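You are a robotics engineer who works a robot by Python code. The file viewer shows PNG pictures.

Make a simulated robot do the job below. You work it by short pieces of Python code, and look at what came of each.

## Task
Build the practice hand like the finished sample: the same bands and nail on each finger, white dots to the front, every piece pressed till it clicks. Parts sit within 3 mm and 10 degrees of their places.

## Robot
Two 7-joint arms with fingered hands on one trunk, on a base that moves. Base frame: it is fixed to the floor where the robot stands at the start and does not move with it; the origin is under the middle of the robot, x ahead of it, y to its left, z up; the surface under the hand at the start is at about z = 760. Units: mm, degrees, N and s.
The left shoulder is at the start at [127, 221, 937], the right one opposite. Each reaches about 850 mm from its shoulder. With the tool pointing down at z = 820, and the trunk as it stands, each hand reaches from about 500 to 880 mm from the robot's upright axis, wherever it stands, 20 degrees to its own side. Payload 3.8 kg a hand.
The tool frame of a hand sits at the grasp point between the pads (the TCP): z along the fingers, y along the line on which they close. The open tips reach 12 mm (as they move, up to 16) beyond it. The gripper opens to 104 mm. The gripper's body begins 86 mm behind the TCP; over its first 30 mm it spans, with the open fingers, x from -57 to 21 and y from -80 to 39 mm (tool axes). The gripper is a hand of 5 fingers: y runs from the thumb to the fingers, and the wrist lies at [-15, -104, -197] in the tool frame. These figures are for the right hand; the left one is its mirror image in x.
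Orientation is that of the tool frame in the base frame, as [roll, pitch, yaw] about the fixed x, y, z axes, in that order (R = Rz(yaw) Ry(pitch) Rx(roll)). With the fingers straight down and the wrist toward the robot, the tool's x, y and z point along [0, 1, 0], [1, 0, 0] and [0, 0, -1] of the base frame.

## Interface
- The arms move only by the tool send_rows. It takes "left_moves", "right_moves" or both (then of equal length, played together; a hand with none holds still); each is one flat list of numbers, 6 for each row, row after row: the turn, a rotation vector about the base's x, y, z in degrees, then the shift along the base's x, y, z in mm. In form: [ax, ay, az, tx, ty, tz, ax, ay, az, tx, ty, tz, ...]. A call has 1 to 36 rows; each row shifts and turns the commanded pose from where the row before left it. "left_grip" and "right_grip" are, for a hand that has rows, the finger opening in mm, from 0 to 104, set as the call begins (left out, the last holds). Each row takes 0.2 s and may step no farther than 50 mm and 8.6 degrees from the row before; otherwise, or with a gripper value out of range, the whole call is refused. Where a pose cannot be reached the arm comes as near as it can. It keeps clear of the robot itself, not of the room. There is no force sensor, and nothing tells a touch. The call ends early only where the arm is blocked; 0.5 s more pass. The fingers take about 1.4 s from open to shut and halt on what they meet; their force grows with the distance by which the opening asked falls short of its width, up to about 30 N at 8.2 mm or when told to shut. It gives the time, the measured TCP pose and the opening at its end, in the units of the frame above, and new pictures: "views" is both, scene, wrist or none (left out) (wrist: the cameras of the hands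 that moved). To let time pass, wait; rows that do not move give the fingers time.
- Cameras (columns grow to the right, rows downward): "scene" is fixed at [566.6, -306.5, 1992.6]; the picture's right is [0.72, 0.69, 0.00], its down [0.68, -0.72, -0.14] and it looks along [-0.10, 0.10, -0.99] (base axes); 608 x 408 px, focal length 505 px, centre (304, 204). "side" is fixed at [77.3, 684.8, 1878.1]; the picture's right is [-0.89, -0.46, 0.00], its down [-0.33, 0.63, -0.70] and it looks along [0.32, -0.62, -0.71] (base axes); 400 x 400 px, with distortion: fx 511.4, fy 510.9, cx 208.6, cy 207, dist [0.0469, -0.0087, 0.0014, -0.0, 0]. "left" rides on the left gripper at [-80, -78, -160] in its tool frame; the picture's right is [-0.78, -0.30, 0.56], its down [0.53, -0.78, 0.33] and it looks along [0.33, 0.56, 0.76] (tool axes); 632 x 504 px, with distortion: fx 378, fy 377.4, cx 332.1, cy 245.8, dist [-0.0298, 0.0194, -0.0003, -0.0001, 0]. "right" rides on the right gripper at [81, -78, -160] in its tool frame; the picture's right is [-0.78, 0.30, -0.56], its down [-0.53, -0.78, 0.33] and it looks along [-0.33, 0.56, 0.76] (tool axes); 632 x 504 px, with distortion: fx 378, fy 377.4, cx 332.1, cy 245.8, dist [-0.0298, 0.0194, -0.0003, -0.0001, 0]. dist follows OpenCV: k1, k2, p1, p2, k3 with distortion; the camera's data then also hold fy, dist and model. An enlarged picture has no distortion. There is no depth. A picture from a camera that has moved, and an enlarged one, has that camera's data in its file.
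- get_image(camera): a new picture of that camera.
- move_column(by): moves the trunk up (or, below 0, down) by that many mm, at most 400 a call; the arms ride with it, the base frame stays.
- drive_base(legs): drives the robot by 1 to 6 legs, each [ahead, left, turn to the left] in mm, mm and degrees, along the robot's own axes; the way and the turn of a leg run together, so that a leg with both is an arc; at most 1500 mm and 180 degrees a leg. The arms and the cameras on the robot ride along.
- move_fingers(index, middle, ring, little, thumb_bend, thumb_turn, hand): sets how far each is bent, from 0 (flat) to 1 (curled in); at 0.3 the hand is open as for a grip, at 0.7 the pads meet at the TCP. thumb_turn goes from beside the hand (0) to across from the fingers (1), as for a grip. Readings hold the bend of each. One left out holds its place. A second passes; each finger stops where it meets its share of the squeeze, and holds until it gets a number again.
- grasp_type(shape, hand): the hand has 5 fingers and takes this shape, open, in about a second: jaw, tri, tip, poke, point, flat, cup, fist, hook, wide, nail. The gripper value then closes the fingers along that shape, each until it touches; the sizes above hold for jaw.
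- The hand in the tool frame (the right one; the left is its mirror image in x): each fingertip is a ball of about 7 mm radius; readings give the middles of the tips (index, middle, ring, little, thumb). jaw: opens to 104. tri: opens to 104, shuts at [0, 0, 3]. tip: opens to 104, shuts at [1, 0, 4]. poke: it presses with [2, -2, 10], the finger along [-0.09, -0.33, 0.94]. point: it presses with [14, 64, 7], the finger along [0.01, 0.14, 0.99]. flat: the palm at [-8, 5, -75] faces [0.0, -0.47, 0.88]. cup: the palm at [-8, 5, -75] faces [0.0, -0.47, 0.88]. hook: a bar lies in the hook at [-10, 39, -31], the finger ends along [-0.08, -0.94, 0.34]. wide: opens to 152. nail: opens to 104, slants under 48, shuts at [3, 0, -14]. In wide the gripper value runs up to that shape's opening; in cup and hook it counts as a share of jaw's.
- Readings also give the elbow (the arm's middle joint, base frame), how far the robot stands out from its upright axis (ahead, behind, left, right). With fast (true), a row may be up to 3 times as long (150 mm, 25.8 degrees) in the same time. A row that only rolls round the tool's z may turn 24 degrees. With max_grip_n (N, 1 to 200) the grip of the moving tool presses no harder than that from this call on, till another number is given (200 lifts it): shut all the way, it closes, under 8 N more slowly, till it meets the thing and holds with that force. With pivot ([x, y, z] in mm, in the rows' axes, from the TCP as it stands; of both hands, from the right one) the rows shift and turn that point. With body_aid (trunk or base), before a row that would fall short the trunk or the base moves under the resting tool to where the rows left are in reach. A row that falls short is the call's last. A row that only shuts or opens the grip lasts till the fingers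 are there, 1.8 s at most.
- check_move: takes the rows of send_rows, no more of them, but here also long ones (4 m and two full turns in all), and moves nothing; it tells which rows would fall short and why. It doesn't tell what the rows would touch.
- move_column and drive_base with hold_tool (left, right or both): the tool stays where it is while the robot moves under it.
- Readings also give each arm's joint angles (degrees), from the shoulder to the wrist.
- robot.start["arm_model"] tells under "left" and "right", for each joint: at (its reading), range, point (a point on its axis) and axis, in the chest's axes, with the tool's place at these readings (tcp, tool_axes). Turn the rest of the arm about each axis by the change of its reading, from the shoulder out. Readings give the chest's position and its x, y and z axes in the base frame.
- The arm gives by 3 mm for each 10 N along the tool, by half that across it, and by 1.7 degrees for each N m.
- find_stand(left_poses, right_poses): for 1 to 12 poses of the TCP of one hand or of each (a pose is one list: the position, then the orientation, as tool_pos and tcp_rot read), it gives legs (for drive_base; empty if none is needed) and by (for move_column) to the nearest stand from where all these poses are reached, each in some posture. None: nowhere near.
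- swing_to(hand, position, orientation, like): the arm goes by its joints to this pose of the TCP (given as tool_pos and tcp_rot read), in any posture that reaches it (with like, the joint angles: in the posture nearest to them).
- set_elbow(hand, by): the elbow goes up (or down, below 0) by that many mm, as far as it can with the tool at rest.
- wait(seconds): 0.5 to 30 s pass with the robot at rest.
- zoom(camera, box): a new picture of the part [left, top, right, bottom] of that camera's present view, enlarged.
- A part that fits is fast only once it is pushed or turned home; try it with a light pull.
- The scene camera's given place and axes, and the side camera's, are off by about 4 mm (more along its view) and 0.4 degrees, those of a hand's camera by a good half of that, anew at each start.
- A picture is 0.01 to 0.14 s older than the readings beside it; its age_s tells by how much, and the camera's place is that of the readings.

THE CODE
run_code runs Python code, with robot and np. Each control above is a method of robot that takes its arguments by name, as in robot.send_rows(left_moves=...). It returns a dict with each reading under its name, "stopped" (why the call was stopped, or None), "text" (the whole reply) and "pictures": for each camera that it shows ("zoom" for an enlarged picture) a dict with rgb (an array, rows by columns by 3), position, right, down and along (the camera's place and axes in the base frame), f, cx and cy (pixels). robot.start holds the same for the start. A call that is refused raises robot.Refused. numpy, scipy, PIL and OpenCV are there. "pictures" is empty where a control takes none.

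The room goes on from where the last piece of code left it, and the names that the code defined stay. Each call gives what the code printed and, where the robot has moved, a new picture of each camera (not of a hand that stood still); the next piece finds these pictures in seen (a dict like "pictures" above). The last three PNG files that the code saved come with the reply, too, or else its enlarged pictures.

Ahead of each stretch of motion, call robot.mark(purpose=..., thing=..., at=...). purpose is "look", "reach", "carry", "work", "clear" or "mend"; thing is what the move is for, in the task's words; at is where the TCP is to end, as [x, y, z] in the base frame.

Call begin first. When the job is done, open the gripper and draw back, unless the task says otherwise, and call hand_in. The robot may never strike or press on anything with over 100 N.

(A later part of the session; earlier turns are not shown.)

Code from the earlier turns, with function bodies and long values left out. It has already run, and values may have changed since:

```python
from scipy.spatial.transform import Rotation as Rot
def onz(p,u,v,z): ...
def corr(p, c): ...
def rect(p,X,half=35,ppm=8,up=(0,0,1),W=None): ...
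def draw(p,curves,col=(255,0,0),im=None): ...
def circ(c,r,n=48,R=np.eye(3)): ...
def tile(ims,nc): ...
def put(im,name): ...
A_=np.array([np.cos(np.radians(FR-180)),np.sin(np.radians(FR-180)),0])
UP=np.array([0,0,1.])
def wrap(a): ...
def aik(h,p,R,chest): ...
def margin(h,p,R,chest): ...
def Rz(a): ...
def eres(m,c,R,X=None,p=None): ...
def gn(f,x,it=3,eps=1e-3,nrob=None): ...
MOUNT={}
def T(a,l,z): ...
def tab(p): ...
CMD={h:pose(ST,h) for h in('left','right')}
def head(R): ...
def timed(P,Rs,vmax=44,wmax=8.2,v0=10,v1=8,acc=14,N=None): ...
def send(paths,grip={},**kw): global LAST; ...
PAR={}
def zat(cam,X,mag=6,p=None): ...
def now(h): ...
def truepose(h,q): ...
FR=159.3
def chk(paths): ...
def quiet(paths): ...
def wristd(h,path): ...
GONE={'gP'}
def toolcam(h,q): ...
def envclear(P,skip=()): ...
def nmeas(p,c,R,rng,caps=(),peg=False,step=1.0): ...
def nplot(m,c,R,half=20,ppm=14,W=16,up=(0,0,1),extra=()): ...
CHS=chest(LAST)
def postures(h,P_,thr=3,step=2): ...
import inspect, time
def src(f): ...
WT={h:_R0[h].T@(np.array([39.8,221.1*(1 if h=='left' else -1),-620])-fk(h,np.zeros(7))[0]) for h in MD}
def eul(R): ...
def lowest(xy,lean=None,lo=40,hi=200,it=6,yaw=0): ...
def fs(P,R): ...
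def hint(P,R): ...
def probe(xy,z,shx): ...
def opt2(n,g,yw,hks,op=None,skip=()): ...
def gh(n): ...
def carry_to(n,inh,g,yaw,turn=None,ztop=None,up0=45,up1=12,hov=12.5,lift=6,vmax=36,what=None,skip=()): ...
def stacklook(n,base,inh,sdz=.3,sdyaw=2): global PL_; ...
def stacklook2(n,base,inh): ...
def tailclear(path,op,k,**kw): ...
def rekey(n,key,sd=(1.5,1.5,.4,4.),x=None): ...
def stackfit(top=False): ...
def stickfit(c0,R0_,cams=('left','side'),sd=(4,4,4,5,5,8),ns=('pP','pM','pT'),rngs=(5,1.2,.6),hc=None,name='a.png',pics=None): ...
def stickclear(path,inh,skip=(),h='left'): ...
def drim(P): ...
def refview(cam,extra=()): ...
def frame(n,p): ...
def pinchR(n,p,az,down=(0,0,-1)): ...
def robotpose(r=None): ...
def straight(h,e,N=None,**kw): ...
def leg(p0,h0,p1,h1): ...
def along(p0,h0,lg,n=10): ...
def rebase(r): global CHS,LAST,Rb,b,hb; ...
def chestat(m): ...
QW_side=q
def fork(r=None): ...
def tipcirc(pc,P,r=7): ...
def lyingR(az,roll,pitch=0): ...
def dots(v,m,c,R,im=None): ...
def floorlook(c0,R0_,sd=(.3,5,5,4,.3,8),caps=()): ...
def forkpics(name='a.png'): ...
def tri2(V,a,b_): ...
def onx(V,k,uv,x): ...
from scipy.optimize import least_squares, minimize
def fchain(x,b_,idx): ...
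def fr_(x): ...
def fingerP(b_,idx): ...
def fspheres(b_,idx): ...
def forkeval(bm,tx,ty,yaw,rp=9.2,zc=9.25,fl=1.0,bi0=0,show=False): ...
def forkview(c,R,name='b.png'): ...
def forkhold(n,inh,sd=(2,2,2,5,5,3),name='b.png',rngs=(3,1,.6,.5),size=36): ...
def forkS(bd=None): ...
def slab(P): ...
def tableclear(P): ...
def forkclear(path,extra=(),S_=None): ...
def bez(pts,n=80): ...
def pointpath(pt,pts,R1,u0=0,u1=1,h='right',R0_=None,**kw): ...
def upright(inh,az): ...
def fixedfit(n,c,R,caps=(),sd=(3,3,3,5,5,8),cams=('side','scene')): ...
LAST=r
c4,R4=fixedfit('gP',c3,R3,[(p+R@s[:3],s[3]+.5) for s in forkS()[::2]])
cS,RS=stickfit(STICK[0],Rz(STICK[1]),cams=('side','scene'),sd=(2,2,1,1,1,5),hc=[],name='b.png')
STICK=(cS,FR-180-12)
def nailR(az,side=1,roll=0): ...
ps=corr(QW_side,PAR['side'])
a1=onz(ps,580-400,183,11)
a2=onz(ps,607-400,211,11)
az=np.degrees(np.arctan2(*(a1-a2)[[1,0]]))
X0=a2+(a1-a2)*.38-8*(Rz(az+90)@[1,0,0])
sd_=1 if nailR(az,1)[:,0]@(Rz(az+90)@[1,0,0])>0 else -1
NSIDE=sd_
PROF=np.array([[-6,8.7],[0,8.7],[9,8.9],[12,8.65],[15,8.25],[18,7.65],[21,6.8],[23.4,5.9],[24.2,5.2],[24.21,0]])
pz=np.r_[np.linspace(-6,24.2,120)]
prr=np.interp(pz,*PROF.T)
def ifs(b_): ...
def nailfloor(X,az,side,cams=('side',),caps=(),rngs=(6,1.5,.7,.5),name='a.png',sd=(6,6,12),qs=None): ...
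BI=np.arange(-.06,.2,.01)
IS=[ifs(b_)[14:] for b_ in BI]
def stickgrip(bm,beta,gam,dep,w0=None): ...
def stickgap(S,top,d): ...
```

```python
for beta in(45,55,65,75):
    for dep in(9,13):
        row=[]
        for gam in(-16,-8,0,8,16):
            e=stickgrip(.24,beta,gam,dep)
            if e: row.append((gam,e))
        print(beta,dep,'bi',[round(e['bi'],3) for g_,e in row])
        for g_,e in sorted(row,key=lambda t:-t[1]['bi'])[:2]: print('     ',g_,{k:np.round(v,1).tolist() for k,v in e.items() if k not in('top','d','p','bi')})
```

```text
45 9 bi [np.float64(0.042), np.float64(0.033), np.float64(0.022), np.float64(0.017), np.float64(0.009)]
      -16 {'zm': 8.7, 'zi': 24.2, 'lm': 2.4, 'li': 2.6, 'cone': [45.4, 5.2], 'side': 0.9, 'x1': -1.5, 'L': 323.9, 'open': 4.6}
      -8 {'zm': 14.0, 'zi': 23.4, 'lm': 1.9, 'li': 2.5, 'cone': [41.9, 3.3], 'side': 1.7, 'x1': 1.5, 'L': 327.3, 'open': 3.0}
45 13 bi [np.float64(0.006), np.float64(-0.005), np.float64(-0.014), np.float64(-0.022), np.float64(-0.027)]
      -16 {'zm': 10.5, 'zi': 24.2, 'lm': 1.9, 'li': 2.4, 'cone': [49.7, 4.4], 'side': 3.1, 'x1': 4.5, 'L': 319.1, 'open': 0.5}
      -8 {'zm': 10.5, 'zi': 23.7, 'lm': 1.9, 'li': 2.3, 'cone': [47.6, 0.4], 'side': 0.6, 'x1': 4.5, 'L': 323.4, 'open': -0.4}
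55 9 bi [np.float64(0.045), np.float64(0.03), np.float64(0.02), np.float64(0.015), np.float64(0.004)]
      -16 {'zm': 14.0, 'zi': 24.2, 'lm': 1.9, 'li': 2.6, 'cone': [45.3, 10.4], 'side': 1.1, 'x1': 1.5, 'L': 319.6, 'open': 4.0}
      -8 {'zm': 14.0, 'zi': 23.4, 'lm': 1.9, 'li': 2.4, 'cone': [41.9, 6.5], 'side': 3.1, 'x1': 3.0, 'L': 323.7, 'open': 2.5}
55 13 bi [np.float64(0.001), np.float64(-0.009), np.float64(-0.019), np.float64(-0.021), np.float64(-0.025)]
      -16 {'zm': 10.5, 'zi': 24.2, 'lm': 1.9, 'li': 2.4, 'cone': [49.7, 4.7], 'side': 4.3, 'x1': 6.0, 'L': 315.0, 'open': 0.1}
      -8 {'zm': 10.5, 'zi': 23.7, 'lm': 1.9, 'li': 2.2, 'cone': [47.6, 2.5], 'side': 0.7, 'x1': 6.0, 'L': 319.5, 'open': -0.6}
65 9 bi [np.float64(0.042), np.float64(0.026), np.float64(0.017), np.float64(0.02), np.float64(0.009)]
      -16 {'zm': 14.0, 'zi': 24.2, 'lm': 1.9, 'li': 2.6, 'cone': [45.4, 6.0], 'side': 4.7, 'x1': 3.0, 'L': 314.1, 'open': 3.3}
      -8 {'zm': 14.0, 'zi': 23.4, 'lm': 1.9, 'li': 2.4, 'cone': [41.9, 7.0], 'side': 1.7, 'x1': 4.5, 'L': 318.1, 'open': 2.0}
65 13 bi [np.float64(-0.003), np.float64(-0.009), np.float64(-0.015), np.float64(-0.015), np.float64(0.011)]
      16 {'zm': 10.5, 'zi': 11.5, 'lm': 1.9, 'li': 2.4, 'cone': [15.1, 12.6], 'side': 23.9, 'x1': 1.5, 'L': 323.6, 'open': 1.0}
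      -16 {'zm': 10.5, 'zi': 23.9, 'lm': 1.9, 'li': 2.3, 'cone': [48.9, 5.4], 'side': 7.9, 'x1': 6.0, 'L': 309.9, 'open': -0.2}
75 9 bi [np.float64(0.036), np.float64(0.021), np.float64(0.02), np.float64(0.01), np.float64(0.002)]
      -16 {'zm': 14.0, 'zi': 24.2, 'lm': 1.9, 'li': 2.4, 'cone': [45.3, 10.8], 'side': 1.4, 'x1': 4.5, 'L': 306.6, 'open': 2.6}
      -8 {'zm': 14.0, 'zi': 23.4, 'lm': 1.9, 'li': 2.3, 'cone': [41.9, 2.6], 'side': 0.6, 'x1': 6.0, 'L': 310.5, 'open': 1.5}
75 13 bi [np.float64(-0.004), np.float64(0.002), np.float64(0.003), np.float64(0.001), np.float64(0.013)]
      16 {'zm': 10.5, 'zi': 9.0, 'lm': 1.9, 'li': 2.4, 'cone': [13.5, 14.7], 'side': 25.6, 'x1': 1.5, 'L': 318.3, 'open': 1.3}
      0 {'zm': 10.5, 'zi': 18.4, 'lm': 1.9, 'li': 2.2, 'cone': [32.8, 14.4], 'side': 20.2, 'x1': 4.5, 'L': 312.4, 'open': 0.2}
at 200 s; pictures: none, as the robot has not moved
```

```python
def stickgrip2(bm,beta,gam,dep):
    es=[stickgrip(bm,beta,gam,dep,w0=x1) for x1 in np.arange(-7.5,4.6,1.5)]; es=[e for e in es if e]
    return min(es,key=lambda e:max(e['cone'])) if es else None
out=[]; t0=time.time()
for bm in(.25,):
  for beta in(0,15,30,45,60):
    for dep in(3,6,9,12):
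        for gam in(4,10,16,22):
            e=stickgrip2(bm,beta,gam,dep)
            if e: out.append((bm,beta,gam,dep,e))
out.sort(key=lambda t:max(t[4]['cone']))
for t in out[:22]: print(t[:4],{k:np.round(v,3 if k=='bi' else 1).tolist() for k,v in t[4].items() if k not in('top','d','p')})
print(time.time()-t0)
```

```text
(0.25, 60, 10, 6) {'bi': 0.076, 'zm': 14.8, 'zi': 15.1, 'lm': 2.2, 'li': 2.8, 'cone': [13.6, 12.8], 'side': 20.2, 'x1': -6.0, 'L': 332.5, 'open': 8.9}
(0.25, 60, 16, 9) {'bi': 0.021, 'zm': 15.1, 'zi': 15.3, 'lm': 1.9, 'li': 2.4, 'cone': [13.7, 12.3], 'side': 11.2, 'x1': 3.0, 'L': 328.2, 'open': 1.8}
(0.25, 60, 16, 6) {'bi': 0.035, 'zm': 17.9, 'zi': 18.1, 'lm': 1.9, 'li': 2.4, 'cone': [14.2, 13.7], 'side': 3.8, 'x1': 4.5, 'L': 330.3, 'open': 2.6}
(0.25, 60, 16, 12) {'bi': 0.025, 'zm': 11.5, 'zi': 11.8, 'lm': 1.9, 'li': 2.4, 'cone': [14.3, 13.4], 'side': 24.9, 'x1': 0.0, 'L': 326.5, 'open': 2.5}
(0.25, 45, 22, 12) {'bi': -0.015, 'zm': 17.6, 'zi': 18.1, 'lm': 1.6, 'li': 1.9, 'cone': [15.2, 14.0], 'side': 14.9, 'x1': 4.5, 'L': 330.2, 'open': -1.0}
(0.25, 15, 22, 9) {'bi': 0.017, 'zm': 17.6, 'zi': 16.3, 'lm': 1.8, 'li': 2.3, 'cone': [7.7, 15.2], 'side': 4.6, 'x1': 0.0, 'L': 332.8, 'open': 1.0}
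(0.25, 0, 16, 9) {'bi': 0.036, 'zm': 14.0, 'zi': 14.0, 'lm': 1.9, 'li': 2.5, 'cone': [15.2, 14.2], 'side': 24.0, 'x1': 1.5, 'L': 327.8, 'open': 2.6}
(0.25, 0, 22, 12) {'bi': -0.014, 'zm': 18.1, 'zi': 18.4, 'lm': 1.6, 'li': 1.9, 'cone': [15.2, 15.4], 'side': 0.0, 'x1': -4.5, 'L': 323.4, 'open': -0.9}
(0.25, 30, 22, 6) {'bi': 0.036, 'zm': 16.6, 'zi': 14.6, 'lm': 1.9, 'li': 2.5, 'cone': [8.6, 15.8], 'side': 13.7, 'x1': -1.5, 'L': 337.7, 'open': 3.2}
(0.25, 45, 16, 6) {'bi': 0.046, 'zm': 16.6, 'zi': 16.8, 'lm': 1.9, 'li': 2.5, 'cone': [16.0, 13.4], 'side': 18.1, 'x1': -1.5, 'L': 336.8, 'open': 4.6}
(0.25, 60, 10, 9) {'bi': 0.074, 'zm': 11.3, 'zi': 12.3, 'lm': 2.3, 'li': 2.8, 'cone': [16.4, 14.0], 'side': 25.8, 'x1': -7.5, 'L': 330.4, 'open': 9.2}
(0.25, 60, 16, 3) {'bi': 0.056, 'zm': 19.1, 'zi': 17.9, 'lm': 1.9, 'li': 2.6, 'cone': [10.7, 16.5], 'side': 2.9, 'x1': 1.5, 'L': 334.0, 'open': 4.7}
(0.25, 0, 16, 6) {'bi': 0.042, 'zm': 16.6, 'zi': 14.8, 'lm': 1.9, 'li': 2.6, 'cone': [9.1, 16.5], 'side': 13.5, 'x1': 0.0, 'L': 329.8, 'open': 3.5}
(0.25, 60, 10, 12) {'bi': 0.07, 'zm': 9.0, 'zi': 10.7, 'lm': 2.3, 'li': 2.7, 'cone': [16.5, 15.6], 'side': 29.3, 'x1': -7.5, 'L': 327.8, 'open': 8.6}
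(0.25, 45, 22, 9) {'bi': 0.03, 'zm': 14.0, 'zi': 11.5, 'lm': 1.9, 'li': 2.5, 'cone': [11.6, 16.8], 'side': 22.1, 'x1': -1.5, 'L': 333.9, 'open': 2.9}
(0.25, 60, 10, 3) {'bi': 0.087, 'zm': 16.6, 'zi': 17.9, 'lm': 2.3, 'li': 2.8, 'cone': [16.8, 10.1], 'side': 11.1, 'x1': -6.0, 'L': 335.1, 'open': 9.8}
(0.25, 30, 22, 12) {'bi': -0.012, 'zm': 18.1, 'zi': 19.1, 'lm': 1.6, 'li': 1.9, 'cone': [17.2, 12.9], 'side': 0.0, 'x1': 3.0, 'L': 332.1, 'open': -0.7}
(0.25, 15, 16, 3) {'bi': 0.056, 'zm': 19.1, 'zi': 17.6, 'lm': 1.9, 'li': 2.6, 'cone': [9.7, 17.5], 'side': 0.5, 'x1': -1.5, 'L': 338.0, 'open': 5.2}
(0.25, 15, 16, 6) {'bi': 0.041, 'zm': 16.6, 'zi': 17.9, 'lm': 1.9, 'li': 2.4, 'cone': [17.5, 11.0], 'side': 10.5, 'x1': 0.0, 'L': 335.5, 'open': 3.3}
(0.25, 30, 16, 6) {'bi': 0.041, 'zm': 16.6, 'zi': 18.1, 'lm': 1.9, 'li': 2.4, 'cone': [17.5, 9.8], 'side': 0.9, 'x1': 0.0, 'L': 337.8, 'open': 3.4}
(0.25, 0, 10, 3) {'bi': 0.063, 'zm': 19.1, 'zi': 18.6, 'lm': 1.9, 'li': 2.6, 'cone': [13.6, 17.6], 'side': 3.3, 'x1': -3.0, 'L': 330.1, 'open': 5.8}
(0.25, 45, 16, 9) {'bi': 0.035, 'zm': 14.0, 'zi': 15.3, 'lm': 1.9, 'li': 2.4, 'cone': [17.7, 13.8], 'side': 22.8, 'x1': -1.5, 'L': 334.0, 'open': 3.1}
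1.6308069229125977
at 200 s; pictures: none, as the robot has not moved
```

```python
ES=stickgrip(.25,55,12,9,w0=-4.5); print({k:np.round(v,3).tolist() for k,v in ES.items()})
def stickR(az): return pinchR(ES['d'],ES['p'],az+FR-180)
topS=STICK[0]+UP*93.4; TOPO=ES['top']+ES['p']*1.8
for az in(55,65,78,90):
    R1=stickR(az); p1=topS-R1@TOPO; S_=forkS([0,.25]); P=np.c_[S_[:,:3]@R1.T+p1,S_[:,3]]
    print(az,'head',round(head(R1)),'wrist',tab(p1+R1@WT['right']-topS).round(),'cam',tab(p1+R1@MOUNT['right'][0]-topS).round(),envclear(P),margin('right',p1,R1,CHS).max(1).round())
R1=stickR(70); s=CMD['right']; pin=TOPO; X0=s[0]+s[1]@pin; side=s[1]@ES['p']; side[2]=0; side/=np.linalg.norm(side); back=s[1]@(WT['right']-pin); back[2]=0; back/=np.linalg.norm(back)
pre=[(s[0]+side*0+back*k+UP*z,s[1]) for k,z in((5,3),(14,12),(22,28))]
old=CMD['right']; CMD['right']=pre[-1]; X1=pre[-1][0]+s[1]@pin
path=pointpath(pin,[X1+UP*70,topS+UP*90+T(-25,25,0),topS+UP*60,topS+UP*22],R1,.08,.9,vmax=40,wmax=8,acc=10,v0=16,v1=6); CMD['right']=old; path=pre+path
print(len(path),quiet(dict(right=path+[(path[-1][0]-UP*22,R1)]))); forkclear(path)
```

```text
{'bi': 0.058, 'zm': 14.049, 'zi': 14.556, 'lm': 1.929, 'li': 2.571, 'cone': [22.446, 20.826], 'side': 36.037, 'x1': -4.5, 'L': 331.647, 'open': 6.448, 'top': [7.548, 68.14, -20.536], 'd': [-0.416, 0.722, 0.553], 'p': [0.799, 0.58, -0.157]}
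55 head 22 wrist [  20. -127.  213.] cam [ 19. -20. 212.] (np.float64(40.66046853692185), 'oT') [46. 43. -1.  4.]
65 head 32 wrist [  42. -121.  213.] cam [ 22. -17. 212.] (np.float64(35.19300045831325), 'oT') [37. 30. -2. -1.]
78 head 45 wrist [  68. -109.  213.] cam [ 25. -11. 212.] (np.float64(37.989808597354994), 'oT') [21. 13. -8. -8.]
90 head 57 wrist [ 89. -92. 213.] cam [ 27.  -6. 212.] (np.float64(49.595984557024195), 'oT') [-99. -99. -99. -99.]
21 every row is in reach
right fingertips at the last pose, as now bent (base frame): [[466.0, -153.0, 839.0], [426.0, -166.0, 836.0], [415.0, -219.0, 916.0], [417.0, -231.0, 915.0], [405.0, -168.0, 886.0]]
clear [(3, 'gP'), (9, 'gP'), (16, 'gP'), (26, 'gP'), (36, 'gP'), (47, 'gP'), (58, 'gP'), (68, 'stick'), (63, 'stick'), (59, 'stick'), (57, 'stick'), (54, 'stick'), (52, 'stick'), (49, 'stick'), (46, 'stick'), (42, 'stick'), (37, 'stick'), (29, 'stick'), (20, 'stick'), (10, 'stick'), (4, 'stick')]
at 200 s; pictures: scene, side
```

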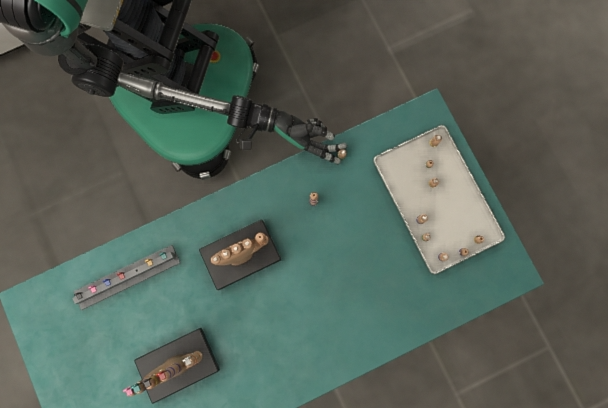

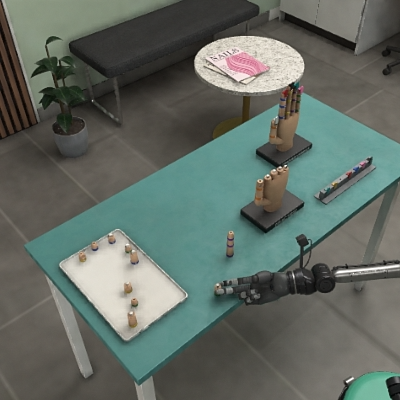

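```python
print({k:(np.round(v,2) if not isinstance(v,tuple) else np.round(v,1)) for k,v in ES.items()})
print('STICK',STICK if not isinstance(STICK,tuple) else [np.round(x,2) for x in STICK]); print('TOPO',TOPO, tab(TOPO))
print([ (np.round(tab(p[0]),0), np.round(Rot.from_matrix(p[1]).as_euler('xyz',degrees=True))) for p in path])
print(CMD['right'][0], tab(CMD['right'][0]), LAST['right_bend'])
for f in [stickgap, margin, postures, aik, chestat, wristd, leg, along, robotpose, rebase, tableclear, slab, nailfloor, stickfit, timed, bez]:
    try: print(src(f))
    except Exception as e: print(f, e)
```

```text
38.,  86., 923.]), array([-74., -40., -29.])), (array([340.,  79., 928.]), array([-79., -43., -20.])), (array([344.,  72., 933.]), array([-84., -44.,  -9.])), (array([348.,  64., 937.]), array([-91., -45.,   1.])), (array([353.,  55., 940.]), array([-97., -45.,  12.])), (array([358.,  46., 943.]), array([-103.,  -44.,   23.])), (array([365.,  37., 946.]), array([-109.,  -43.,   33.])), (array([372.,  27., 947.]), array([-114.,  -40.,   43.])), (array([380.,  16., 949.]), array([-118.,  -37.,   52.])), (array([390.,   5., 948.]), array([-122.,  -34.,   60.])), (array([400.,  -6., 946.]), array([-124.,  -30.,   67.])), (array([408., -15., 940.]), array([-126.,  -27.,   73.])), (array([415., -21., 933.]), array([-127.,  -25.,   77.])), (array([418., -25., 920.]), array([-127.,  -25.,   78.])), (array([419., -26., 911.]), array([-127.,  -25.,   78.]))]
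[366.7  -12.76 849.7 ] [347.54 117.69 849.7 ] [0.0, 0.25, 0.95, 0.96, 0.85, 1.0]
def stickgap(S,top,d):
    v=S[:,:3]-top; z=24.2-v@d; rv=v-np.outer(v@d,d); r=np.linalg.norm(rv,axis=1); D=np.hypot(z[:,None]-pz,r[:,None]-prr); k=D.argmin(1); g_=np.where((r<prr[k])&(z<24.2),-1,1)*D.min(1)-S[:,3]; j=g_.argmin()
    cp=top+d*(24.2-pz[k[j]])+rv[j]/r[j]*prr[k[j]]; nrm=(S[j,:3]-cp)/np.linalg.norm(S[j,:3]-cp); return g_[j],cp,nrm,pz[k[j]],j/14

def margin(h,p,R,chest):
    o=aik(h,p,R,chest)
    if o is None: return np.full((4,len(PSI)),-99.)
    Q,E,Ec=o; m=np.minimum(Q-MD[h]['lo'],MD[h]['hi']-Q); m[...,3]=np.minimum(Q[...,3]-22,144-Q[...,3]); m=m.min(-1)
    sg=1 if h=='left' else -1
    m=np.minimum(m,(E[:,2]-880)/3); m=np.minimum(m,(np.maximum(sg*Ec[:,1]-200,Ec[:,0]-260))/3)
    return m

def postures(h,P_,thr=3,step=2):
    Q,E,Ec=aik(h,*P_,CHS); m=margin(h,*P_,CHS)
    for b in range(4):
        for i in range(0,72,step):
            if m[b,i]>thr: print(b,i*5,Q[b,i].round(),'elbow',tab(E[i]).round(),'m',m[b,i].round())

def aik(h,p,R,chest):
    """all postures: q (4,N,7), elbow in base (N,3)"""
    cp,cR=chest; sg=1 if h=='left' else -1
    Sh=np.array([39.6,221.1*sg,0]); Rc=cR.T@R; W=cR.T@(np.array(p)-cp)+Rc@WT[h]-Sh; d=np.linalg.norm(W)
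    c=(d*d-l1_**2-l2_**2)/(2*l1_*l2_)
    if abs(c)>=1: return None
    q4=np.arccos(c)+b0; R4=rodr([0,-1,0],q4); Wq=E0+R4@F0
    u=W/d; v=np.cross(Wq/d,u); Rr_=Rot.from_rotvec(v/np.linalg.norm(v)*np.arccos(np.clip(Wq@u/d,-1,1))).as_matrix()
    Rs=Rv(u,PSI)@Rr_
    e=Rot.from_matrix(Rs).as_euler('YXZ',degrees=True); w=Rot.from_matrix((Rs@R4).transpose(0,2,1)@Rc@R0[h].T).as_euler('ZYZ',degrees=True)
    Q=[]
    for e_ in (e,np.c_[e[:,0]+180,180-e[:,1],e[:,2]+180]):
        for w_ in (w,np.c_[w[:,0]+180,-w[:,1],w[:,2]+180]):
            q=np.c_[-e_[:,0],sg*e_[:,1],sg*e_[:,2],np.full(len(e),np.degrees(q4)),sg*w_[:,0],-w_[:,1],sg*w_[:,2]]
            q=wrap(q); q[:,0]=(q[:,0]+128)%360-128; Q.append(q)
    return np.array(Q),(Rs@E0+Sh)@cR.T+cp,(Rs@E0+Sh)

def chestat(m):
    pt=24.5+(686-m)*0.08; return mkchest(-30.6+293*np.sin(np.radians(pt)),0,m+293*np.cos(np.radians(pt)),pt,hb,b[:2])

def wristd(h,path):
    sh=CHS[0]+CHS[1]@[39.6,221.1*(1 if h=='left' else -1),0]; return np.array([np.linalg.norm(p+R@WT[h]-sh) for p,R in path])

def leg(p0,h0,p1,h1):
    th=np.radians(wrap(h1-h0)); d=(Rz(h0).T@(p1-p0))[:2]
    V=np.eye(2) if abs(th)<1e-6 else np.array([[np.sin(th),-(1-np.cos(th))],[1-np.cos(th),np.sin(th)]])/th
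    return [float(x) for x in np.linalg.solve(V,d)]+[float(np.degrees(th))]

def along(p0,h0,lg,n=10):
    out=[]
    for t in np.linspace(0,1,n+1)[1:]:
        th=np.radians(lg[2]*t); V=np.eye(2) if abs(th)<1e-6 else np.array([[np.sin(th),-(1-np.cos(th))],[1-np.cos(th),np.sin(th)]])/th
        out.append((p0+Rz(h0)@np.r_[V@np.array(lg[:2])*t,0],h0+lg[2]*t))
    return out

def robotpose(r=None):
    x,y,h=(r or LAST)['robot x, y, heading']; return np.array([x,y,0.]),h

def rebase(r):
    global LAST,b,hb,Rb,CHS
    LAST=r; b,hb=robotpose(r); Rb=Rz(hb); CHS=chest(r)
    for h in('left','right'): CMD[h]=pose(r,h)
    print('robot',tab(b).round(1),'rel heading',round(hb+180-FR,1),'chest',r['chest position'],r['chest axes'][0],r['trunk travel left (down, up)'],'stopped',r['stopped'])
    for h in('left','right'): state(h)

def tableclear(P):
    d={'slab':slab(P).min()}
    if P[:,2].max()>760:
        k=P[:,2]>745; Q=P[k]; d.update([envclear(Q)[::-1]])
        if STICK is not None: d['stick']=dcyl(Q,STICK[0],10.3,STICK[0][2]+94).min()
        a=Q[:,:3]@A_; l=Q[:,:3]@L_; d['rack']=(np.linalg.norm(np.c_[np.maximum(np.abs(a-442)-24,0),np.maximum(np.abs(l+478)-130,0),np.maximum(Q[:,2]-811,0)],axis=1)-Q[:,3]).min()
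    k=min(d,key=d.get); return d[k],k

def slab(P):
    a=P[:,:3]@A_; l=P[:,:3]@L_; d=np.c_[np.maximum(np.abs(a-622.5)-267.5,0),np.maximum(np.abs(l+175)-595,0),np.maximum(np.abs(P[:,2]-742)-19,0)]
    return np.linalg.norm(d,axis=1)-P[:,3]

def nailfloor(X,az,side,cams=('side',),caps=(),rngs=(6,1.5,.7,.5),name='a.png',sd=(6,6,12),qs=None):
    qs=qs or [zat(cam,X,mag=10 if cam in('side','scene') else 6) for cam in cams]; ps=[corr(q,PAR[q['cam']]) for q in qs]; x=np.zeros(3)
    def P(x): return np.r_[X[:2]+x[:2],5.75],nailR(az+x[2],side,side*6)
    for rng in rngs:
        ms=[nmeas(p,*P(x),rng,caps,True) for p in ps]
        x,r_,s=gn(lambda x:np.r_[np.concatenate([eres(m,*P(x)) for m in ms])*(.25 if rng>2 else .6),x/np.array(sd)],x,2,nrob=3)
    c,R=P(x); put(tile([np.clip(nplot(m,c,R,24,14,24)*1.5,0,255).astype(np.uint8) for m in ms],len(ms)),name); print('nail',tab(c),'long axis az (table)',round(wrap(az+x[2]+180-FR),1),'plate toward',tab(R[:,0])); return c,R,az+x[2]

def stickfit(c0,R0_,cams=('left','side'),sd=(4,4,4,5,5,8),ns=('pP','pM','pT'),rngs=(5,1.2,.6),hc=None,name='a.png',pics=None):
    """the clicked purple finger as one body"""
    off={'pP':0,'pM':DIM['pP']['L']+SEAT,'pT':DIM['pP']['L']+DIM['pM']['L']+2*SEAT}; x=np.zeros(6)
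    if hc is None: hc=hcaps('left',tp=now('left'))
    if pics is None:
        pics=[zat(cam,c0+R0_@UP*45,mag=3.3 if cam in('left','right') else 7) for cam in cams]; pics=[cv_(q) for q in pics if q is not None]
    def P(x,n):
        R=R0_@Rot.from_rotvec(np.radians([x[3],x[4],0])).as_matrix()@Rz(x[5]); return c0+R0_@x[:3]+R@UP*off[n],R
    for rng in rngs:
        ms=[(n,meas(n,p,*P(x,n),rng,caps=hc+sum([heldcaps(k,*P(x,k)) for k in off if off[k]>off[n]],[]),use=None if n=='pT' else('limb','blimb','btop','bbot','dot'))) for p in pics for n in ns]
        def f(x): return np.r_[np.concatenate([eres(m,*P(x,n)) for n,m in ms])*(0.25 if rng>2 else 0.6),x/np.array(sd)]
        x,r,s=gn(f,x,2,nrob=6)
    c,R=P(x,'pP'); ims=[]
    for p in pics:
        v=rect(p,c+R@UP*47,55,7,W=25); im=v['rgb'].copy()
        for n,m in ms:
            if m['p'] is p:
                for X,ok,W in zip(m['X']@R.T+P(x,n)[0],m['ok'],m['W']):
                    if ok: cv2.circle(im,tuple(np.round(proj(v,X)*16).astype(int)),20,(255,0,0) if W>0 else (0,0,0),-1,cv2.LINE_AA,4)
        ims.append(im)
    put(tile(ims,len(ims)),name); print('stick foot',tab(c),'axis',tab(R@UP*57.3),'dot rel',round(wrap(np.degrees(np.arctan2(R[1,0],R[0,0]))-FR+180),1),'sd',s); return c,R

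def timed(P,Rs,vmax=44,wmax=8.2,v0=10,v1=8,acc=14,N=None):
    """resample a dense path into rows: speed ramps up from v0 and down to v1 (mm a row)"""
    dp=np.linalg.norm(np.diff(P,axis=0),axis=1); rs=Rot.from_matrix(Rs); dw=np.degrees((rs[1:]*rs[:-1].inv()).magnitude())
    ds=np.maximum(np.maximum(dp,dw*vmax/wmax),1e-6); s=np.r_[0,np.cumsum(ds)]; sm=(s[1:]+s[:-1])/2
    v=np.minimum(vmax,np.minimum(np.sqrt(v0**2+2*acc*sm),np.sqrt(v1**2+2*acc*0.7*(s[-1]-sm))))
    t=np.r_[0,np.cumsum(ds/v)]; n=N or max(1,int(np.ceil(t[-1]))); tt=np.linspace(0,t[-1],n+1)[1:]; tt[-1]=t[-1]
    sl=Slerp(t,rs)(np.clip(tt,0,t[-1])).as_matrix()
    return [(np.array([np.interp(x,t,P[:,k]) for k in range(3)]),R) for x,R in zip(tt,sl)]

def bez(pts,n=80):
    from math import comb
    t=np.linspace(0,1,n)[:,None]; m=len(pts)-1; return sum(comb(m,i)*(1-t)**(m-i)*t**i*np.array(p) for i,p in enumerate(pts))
at 200 s; pictures: none, as the robot has not moved
```

```python
from PIL import Image
ims=[robot.get_image(camera=c)['pictures'][c]['rgb'] for c in ('scene','side','right')]
Image.fromarray(ims[0]).resize((1216,816),Image.LANCZOS).save('a.png')
Image.fromarray(ims[1]).resize((900,900),Image.LANCZOS).save('b.png')
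Image.fromarray(ims[2]).save('c.png')
```

```text
at 200 s; pictures: a.png, b.png, c.png
```

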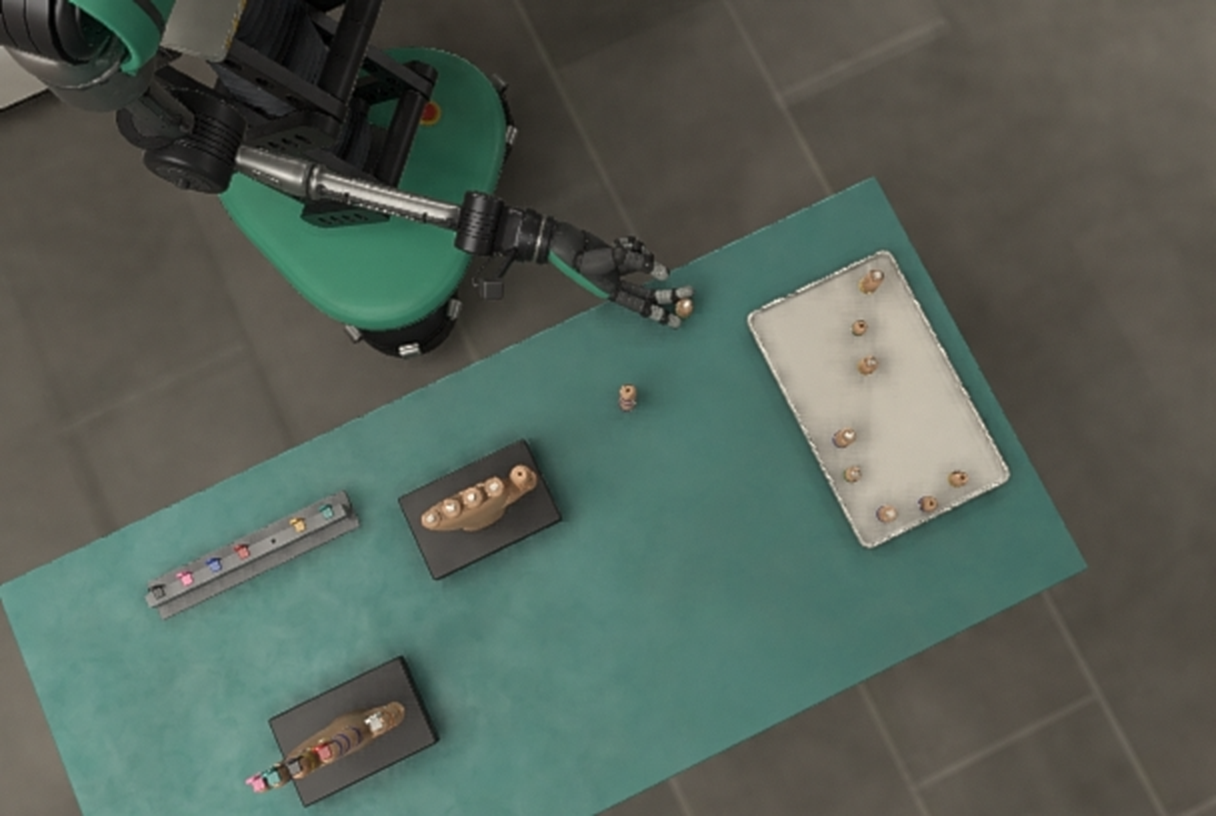

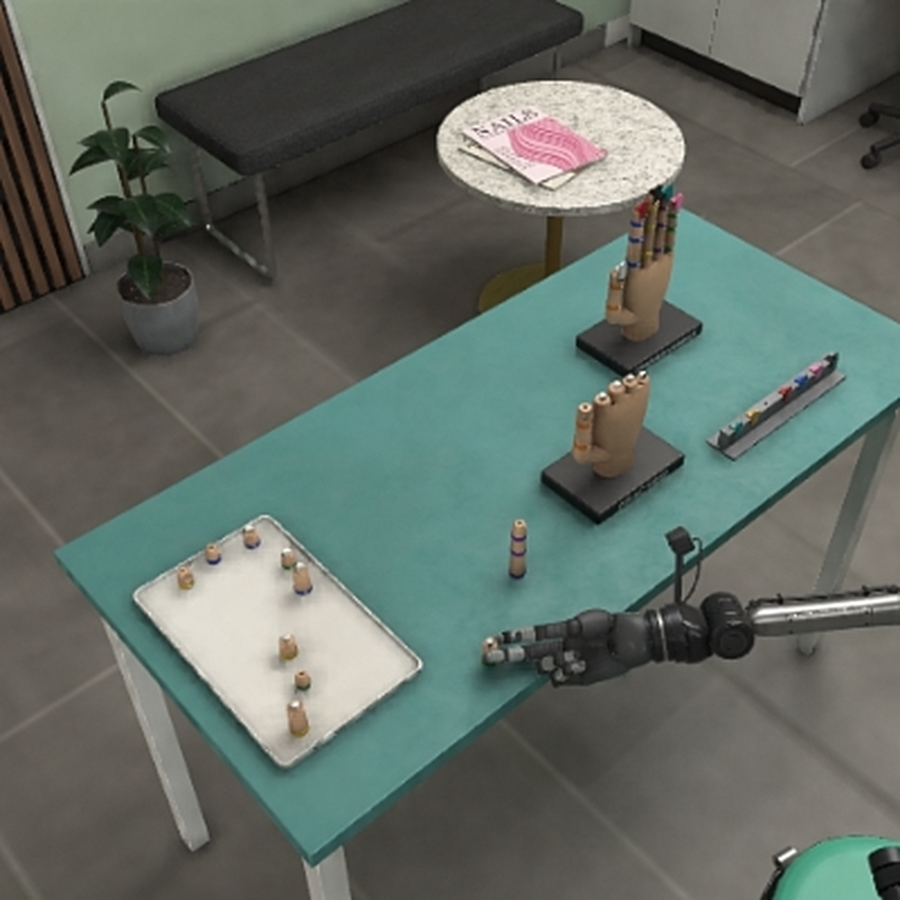

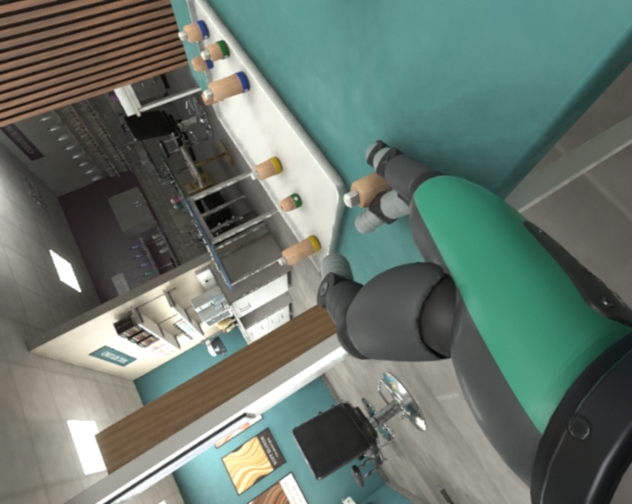

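```python
def sh(e): return 'none' if e is None else f"bi {e['bi']:.3f} zm {e['zm']:.1f} zi {e['zi']:.1f} lm {e['lm']:.2f} li {e['li']:.2f} cone {e['cone'][0]:.0f}/{e['cone'][1]:.0f} side {e['side']:.0f} L {e['L']:.1f} open {e['open']:.1f}"
for (be,ga,de,w0) in [(60,10,9,-7.5),(60,10,6,-6),(45,16,6,-1.5),(50,14,7,-3),(55,12,7,-5)]:
    print(be,ga,de,w0)
    for dd,dw in [(0,0),(-3,0),(3,0),(0,-1.5),(0,1.5)]:
        print('   ',dd,dw,sh(stickgrip(.25,be,ga,de+dd,w0=w0+dw)))
print(np.round(np.c_[pz,prr][::max(1,len(pz)//25)],1).tolist())
print(STICK[0],tab(STICK[0]),tab(TOPO))
```

```text
60 10 9 -7.5
    0 0 bi 0.074 zm 11.3 zi 12.3 lm 2.29 li 2.79 cone 16/14 side 26 L 330.4 open 9.2
    -3 0 bi 0.081 zm 14.0 zi 15.1 lm 2.29 li 2.79 cone 16/15 side 22 L 333.0 open 9.9
    3 0 bi 0.070 zm 9.0 zi 10.7 lm 2.29 li 2.71 cone 17/16 side 29 L 327.8 open 8.6
    0 -1.5 bi 0.081 zm 10.5 zi 11.5 lm 2.36 li 2.86 cone 16/13 side 25 L 330.8 open 10.4
    0 1.5 bi 0.068 zm 12.0 zi 13.0 lm 2.21 li 2.71 cone 17/15 side 27 L 330.0 open 8.0
60 10 6 -6
    0 0 bi 0.076 zm 14.8 zi 15.1 lm 2.21 li 2.79 cone 14/13 side 20 L 332.5 open 8.9
    -3 0 bi 0.087 zm 16.6 zi 17.9 lm 2.29 li 2.79 cone 17/10 side 11 L 335.1 open 9.8
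    3 0 bi 0.068 zm 12.0 zi 13.0 lm 2.21 li 2.71 cone 17/15 side 27 L 330.0 open 8.0
    0 -1.5 bi 0.081 zm 14.0 zi 15.1 lm 2.29 li 2.79 cone 16/15 side 22 L 333.0 open 9.9
    0 1.5 bi 0.070 zm 15.1 zi 17.3 lm 2.14 li 2.64 cone 23/12 side 20 L 332.1 open 7.8
45 16 6 -1.5
    0 0 bi 0.046 zm 16.6 zi 16.8 lm 1.93 li 2.50 cone 16/13 side 18 L 336.8 open 4.6
    -3 0 bi 0.060 zm 19.1 zi 16.8 lm 1.93 li 2.64 cone 8/21 side 7 L 339.5 open 6.0
    3 0 bi 0.035 zm 14.0 zi 15.3 lm 1.93 li 2.43 cone 18/14 side 23 L 334.0 open 3.1
    0 -1.5 bi 0.052 zm 16.6 zi 15.3 lm 1.93 li 2.57 cone 15/20 side 23 L 336.9 open 5.5
    0 1.5 bi 0.042 zm 16.6 zi 18.1 lm 1.93 li 2.43 cone 18/9 side 9 L 336.6 open 3.9
50 14 7 -3
    0 0 bi 0.052 zm 15.6 zi 15.3 lm 1.93 li 2.57 cone 18/18 side 25 L 334.8 open 5.5
    -3 0 bi 0.064 zm 18.1 zi 16.8 lm 1.93 li 2.64 cone 15/20 side 19 L 337.5 open 6.8
    3 0 bi 0.043 zm 13.3 zi 15.1 lm 1.93 li 2.43 cone 22/18 side 32 L 332.1 open 4.3
    0 -1.5 bi 0.060 zm 15.6 zi 14.3 lm 1.93 li 2.64 cone 18/21 side 30 L 335.0 open 6.7
    0 1.5 bi 0.045 zm 15.6 zi 16.6 lm 1.93 li 2.50 cone 19/13 side 21 L 334.6 open 4.5
55 12 7 -5
    0 0 bi 0.066 zm 15.6 zi 15.1 lm 1.93 li 2.64 cone 21/22 side 33 L 333.5 open 7.5
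    -3 0 bi 0.077 zm 16.1 zi 16.8 lm 2.21 li 2.71 cone 16/12 side 16 L 336.1 open 8.6
    3 0 bi 0.058 zm 13.3 zi 13.5 lm 1.93 li 2.57 cone 23/23 side 39 L 330.9 open 6.6
    0 -1.5 bi 0.073 zm 12.5 zi 14.3 lm 2.29 li 2.71 cone 18/12 side 22 L 333.8 open 8.7
    0 1.5 bi 0.058 zm 15.6 zi 15.1 lm 1.93 li 2.64 cone 18/18 side 28 L 333.2 open 6.3
[[-6.0, 8.7], [-5.0, 8.7], [-4.0, 8.7], [-3.0, 8.7], [-1.9, 8.7], [-0.9, 8.7], [0.1, 8.7], [1.1, 8.7], [2.1, 8.7], [3.1, 8.8], [4.2, 8.8], [5.2, 8.8], [6.2, 8.8], [7.2, 8.9], [8.2, 8.9], [9.2, 8.9], [10.2, 8.8], [11.3, 8.7], [12.3, 8.6], [13.3, 8.5], [14.3, 8.3], [15.3, 8.2], [16.3, 8.0], [17.3, 7.8], [18.4, 7.5], [19.4, 7.3], [20.4, 7.0], [21.4, 6.6], [22.4, 6.3], [23.4, 5.9]]
[ 445.6  -159.34  760.8 ] [473.16   8.45 760.8 ] [-16.05  67.89 -20.82]
at 200 s; pictures: none, as the robot has not moved
```

```python
old=list(path)
print([ (np.round(tab(p[0]+p[1]@TOPO),0).tolist()) for p in old])
ES=stickgrip(.25,60,10,8,w0=-7); print(sh(ES)); TOPO=ES['top']
top=STICK[0]+UP*93.4
for az in (45,50,55,60,65,70,75):
    R1=stickR(az); p1=top-R1@TOPO
    m=margin('right',p1,R1,CHS); print(az,tab(p1).round(),'wrist',tab(p1+R1@WT['right']).round(),'margin',m.max(1).round())
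print(LAST['right_joints'] if 'right_joints' in LAST else [k for k in LAST])
```

```text
[[388.0, 101.0, 796.0], [381.0, 95.0, 805.0], [375.0, 89.0, 821.0], [377.0, 88.0, 840.0], [381.0, 85.0, 852.0], [385.0, 81.0, 864.0], [391.0, 77.0, 874.0], [396.0, 73.0, 882.0], [401.0, 69.0, 888.0], [407.0, 64.0, 894.0], [413.0, 60.0, 900.0], [419.0, 55.0, 904.0], [426.0, 49.0, 908.0], [433.0, 43.0, 911.0], [440.0, 37.0, 913.0], [449.0, 30.0, 914.0], [457.0, 23.0, 911.0], [464.0, 17.0, 906.0], [469.0, 12.0, 898.0], [473.0, 9.0, 885.0], [473.0, 8.0, 876.0]]
bi 0.074 zm 12.0 zi 14.3 lm 2.29 li 2.71 cone 20/14 side 25 L 331.1 open 9.0
45 [415.  -3. 892.] wrist [ 480. -139. 1057.] margin [52. 52.  3.  7.]
50 [416.  -8. 892.] wrist [ 493. -138. 1057.] margin [47. 45.  3.  4.]
55 [418. -13. 892.] wrist [ 506. -135. 1057.] margin [43. 39.  2.  2.]
60 [420. -17. 892.] wrist [ 518. -132. 1057.] margin [37. 33. -0. -1.]
65 [422. -22. 892.] wrist [ 530. -127. 1057.] margin [31. 26. -4. -5.]
70 [425. -26. 892.] wrist [ 542. -122. 1057.] margin [25. 19. -7. -7.]
75 [428. -30. 892.] wrist [ 553. -115. 1057.] margin [ 16.  11. -12. -12.]
['stopped', 'text', 'clock', 'left_tool_pos', 'left_tcp_rot', 'left_opening', 'left_shape', 'left_bend', 'left_fingertips', 'left_joint angles', 'left_elbow', 'right_tool_pos', 'right_tcp_rot', 'right_opening', 'right_shape', 'right_bend', 'right_fingertips', 'right_joint angles', 'right_elbow', 'trunk travel left (down, up)', 'robot x, y, heading', 'stands out', 'chest position', 'chest axes', 'pictures']
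at 200 s; pictures: none, as the robot has not moved
```

```python
R1=stickR(62); C0=CMD['right']
CMD['right']=old[2]
s0=old[2][0]+old[2][1]@TOPO
pth=pointpath(TOPO,[s0+T(-8,-8,90),top+T(-10,10,85),top+UP*60,top+UP*22],R1,u0=0.02,u1=.88,v0=18,v1=8)
CMD['right']=C0
path=old[:3]+pth
print(len(path),[ (np.round(tab(p[0]+p[1]@TOPO),0).tolist()) for p in path])
forkclear(path); print(chk({'right':path}))
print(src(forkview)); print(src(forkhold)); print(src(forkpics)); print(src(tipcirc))
```

```text
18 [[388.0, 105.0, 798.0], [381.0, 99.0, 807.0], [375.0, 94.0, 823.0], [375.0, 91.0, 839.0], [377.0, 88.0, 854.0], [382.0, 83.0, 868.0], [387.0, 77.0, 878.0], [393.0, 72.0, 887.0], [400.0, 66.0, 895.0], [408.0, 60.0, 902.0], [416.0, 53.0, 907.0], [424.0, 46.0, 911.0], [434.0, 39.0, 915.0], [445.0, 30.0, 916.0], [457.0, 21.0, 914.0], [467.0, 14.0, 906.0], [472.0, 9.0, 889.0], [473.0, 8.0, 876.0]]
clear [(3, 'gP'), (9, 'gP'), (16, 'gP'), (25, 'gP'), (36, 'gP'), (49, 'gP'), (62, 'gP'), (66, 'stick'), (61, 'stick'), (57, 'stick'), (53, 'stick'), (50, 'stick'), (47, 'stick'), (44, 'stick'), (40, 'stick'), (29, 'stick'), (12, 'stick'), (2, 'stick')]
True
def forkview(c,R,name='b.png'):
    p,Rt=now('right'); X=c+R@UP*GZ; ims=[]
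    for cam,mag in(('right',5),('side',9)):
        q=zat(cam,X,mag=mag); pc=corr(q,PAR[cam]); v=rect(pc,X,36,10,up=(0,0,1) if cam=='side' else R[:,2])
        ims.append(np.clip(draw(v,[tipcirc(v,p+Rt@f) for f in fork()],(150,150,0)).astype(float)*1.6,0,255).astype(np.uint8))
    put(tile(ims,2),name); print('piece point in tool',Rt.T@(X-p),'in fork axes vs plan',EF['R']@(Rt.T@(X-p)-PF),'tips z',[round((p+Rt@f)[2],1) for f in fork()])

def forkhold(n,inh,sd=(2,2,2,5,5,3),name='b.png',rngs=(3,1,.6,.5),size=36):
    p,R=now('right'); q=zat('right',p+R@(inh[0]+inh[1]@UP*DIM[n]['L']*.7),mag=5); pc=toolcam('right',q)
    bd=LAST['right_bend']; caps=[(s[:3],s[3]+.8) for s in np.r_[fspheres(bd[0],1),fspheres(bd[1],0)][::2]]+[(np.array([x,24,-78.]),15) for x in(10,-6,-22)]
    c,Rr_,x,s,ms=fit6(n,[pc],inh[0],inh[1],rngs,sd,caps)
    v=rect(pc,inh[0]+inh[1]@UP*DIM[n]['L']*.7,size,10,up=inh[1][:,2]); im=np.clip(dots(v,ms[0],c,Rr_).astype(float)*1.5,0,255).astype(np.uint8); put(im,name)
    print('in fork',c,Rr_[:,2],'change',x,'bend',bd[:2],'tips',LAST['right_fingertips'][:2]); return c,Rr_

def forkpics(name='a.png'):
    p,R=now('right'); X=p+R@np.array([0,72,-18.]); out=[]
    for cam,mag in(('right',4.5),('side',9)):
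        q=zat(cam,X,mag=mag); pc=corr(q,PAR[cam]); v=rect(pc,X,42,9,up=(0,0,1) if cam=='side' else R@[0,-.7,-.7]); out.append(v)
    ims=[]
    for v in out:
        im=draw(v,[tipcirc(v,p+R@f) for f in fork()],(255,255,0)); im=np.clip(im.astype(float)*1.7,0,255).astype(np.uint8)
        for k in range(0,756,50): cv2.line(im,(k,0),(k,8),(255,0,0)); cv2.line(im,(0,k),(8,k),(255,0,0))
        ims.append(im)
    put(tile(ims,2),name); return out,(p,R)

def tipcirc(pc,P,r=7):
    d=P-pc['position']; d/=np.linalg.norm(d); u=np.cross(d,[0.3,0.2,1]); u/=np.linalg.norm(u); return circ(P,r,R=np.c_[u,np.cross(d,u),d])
at 200 s; pictures: scene, side
```

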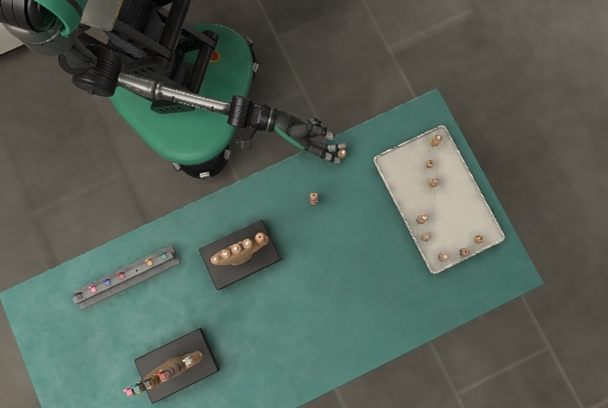

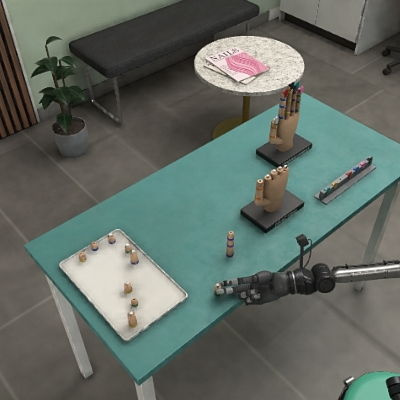

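```python
pin=TOPO+ES['p']*3.5
CMD['right']=old[2]; s0=old[2][0]+old[2][1]@pin
pth=pointpath(pin,[s0+T(-8,-8,90),top+T(-10,10,85),top+UP*60,top+UP*22],R1,u0=0.02,u1=.88,v0=18,v1=8)
CMD['right']=C0; path=old[:3]+pth
assert forkclear(path)>2 and chk({'right':path})
robot.mark(purpose='reach',thing='purple finger (used to draw the fallen white nail near)',at=[float(x) for x in top-R1@TOPO])
r=send({'right':path})
print(r['clock'],r['right_bend'])
def stickview(c,R,hc=None,cams=(('right',4),('side',8),('scene',8)),name='b.png',half=45):
    p,Rt=now('right'); X=c+R@UP*85; ims=[]
    for cam,mag in cams:
        q=zat(cam,X,mag=mag)
        if q is None: continue
        pc=corr(q,PAR[cam]); v=rect(pc,X,half,6,up=(0,0,1) if cam=='side' else (R[:,2] if cam=='right' else A_))
        cs=[tipcirc(v,p+Rt@f) for f in fork()]+[circ(c+R@UP*93.4,5.5,R=R),circ(c+R@UP*69.2,8.7,R=R)]
        ims.append(np.clip(draw(v,cs,(150,150,0)).astype(float)*1.5,0,255).astype(np.uint8))
    put(tile(ims,len(ims)),name)
stickview(*STICK)
```

```text
clear [(3, 'gP'), (9, 'gP'), (16, 'gP'), (25, 'gP'), (36, 'gP'), (49, 'gP'), (62, 'gP'), (66, 'stick'), (61, 'stick'), (56, 'stick'), (52, 'stick'), (49, 'stick'), (46, 'stick'), (43, 'stick'), (39, 'stick'), (30, 'stick'), (14, 'stick'), (5, 'stick')]
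right t 203.9 tab [420.42 -22.87 914.9 ] head 33.7 err [ 1.48 -0.51  0.54] rot [ 0.01 -0.04  0.08] open 65.3 q [ 53.  51. -38.  60.  94. -85.  40.] chest z 1208.0
203.9 [0.0, 0.25, 0.95, 0.96, 0.85, 1.0]
Traceback (most recent call last):
  File "code189", line 18, in <module>
    stickview(*STICK)
    ~~~~~~~~~^^^^^^^^
  File "code189", line 10, in stickview
    p,Rt=now('right'); X=c+R@UP*85; ims=[]
                           ~^~~
ValueError: matmul: Input operand 0 does not have enough dimensions (has 0, gufunc core with signature (n?,k),(k,m?)->(n?,m?) requires 1)
at 204 s; pictures: scene, right, side
```

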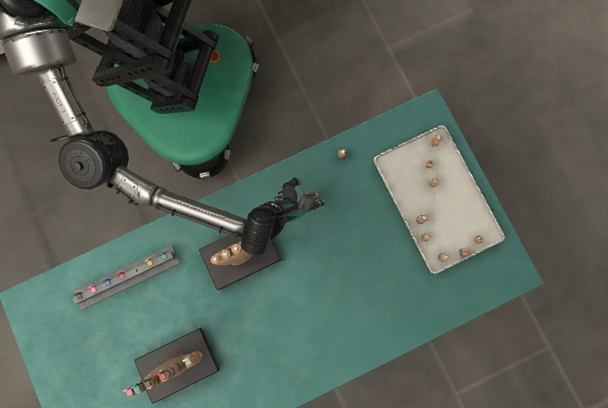

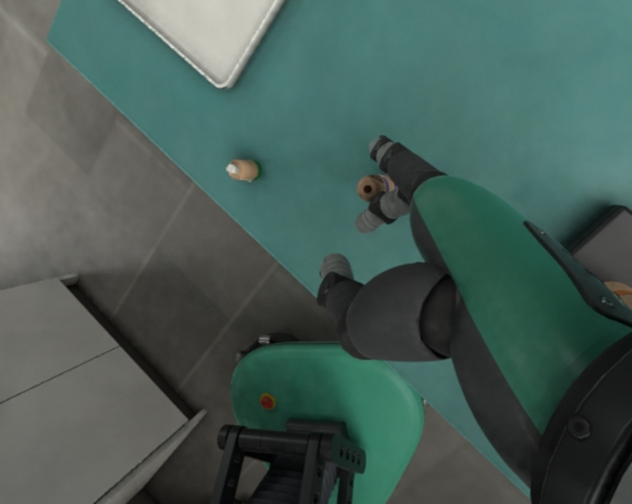

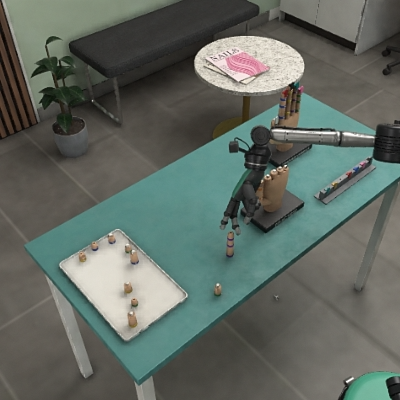

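```python
print(STICK)
RS=Rz(STICK[1]) if np.ndim(STICK[1])==0 else STICK[1]
stickview(STICK[0],RS)
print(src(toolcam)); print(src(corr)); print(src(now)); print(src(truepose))
```

```text
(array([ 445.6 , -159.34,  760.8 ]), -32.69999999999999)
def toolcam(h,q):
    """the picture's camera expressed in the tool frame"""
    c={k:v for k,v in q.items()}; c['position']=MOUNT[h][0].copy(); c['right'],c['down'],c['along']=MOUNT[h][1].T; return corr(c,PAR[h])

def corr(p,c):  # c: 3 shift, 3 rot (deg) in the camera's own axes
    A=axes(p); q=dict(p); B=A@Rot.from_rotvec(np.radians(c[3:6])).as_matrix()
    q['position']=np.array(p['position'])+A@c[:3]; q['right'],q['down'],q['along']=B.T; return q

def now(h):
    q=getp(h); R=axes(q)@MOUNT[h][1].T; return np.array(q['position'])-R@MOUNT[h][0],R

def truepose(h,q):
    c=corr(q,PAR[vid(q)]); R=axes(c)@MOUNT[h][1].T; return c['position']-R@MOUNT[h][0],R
at 204 s; pictures: b.png
```

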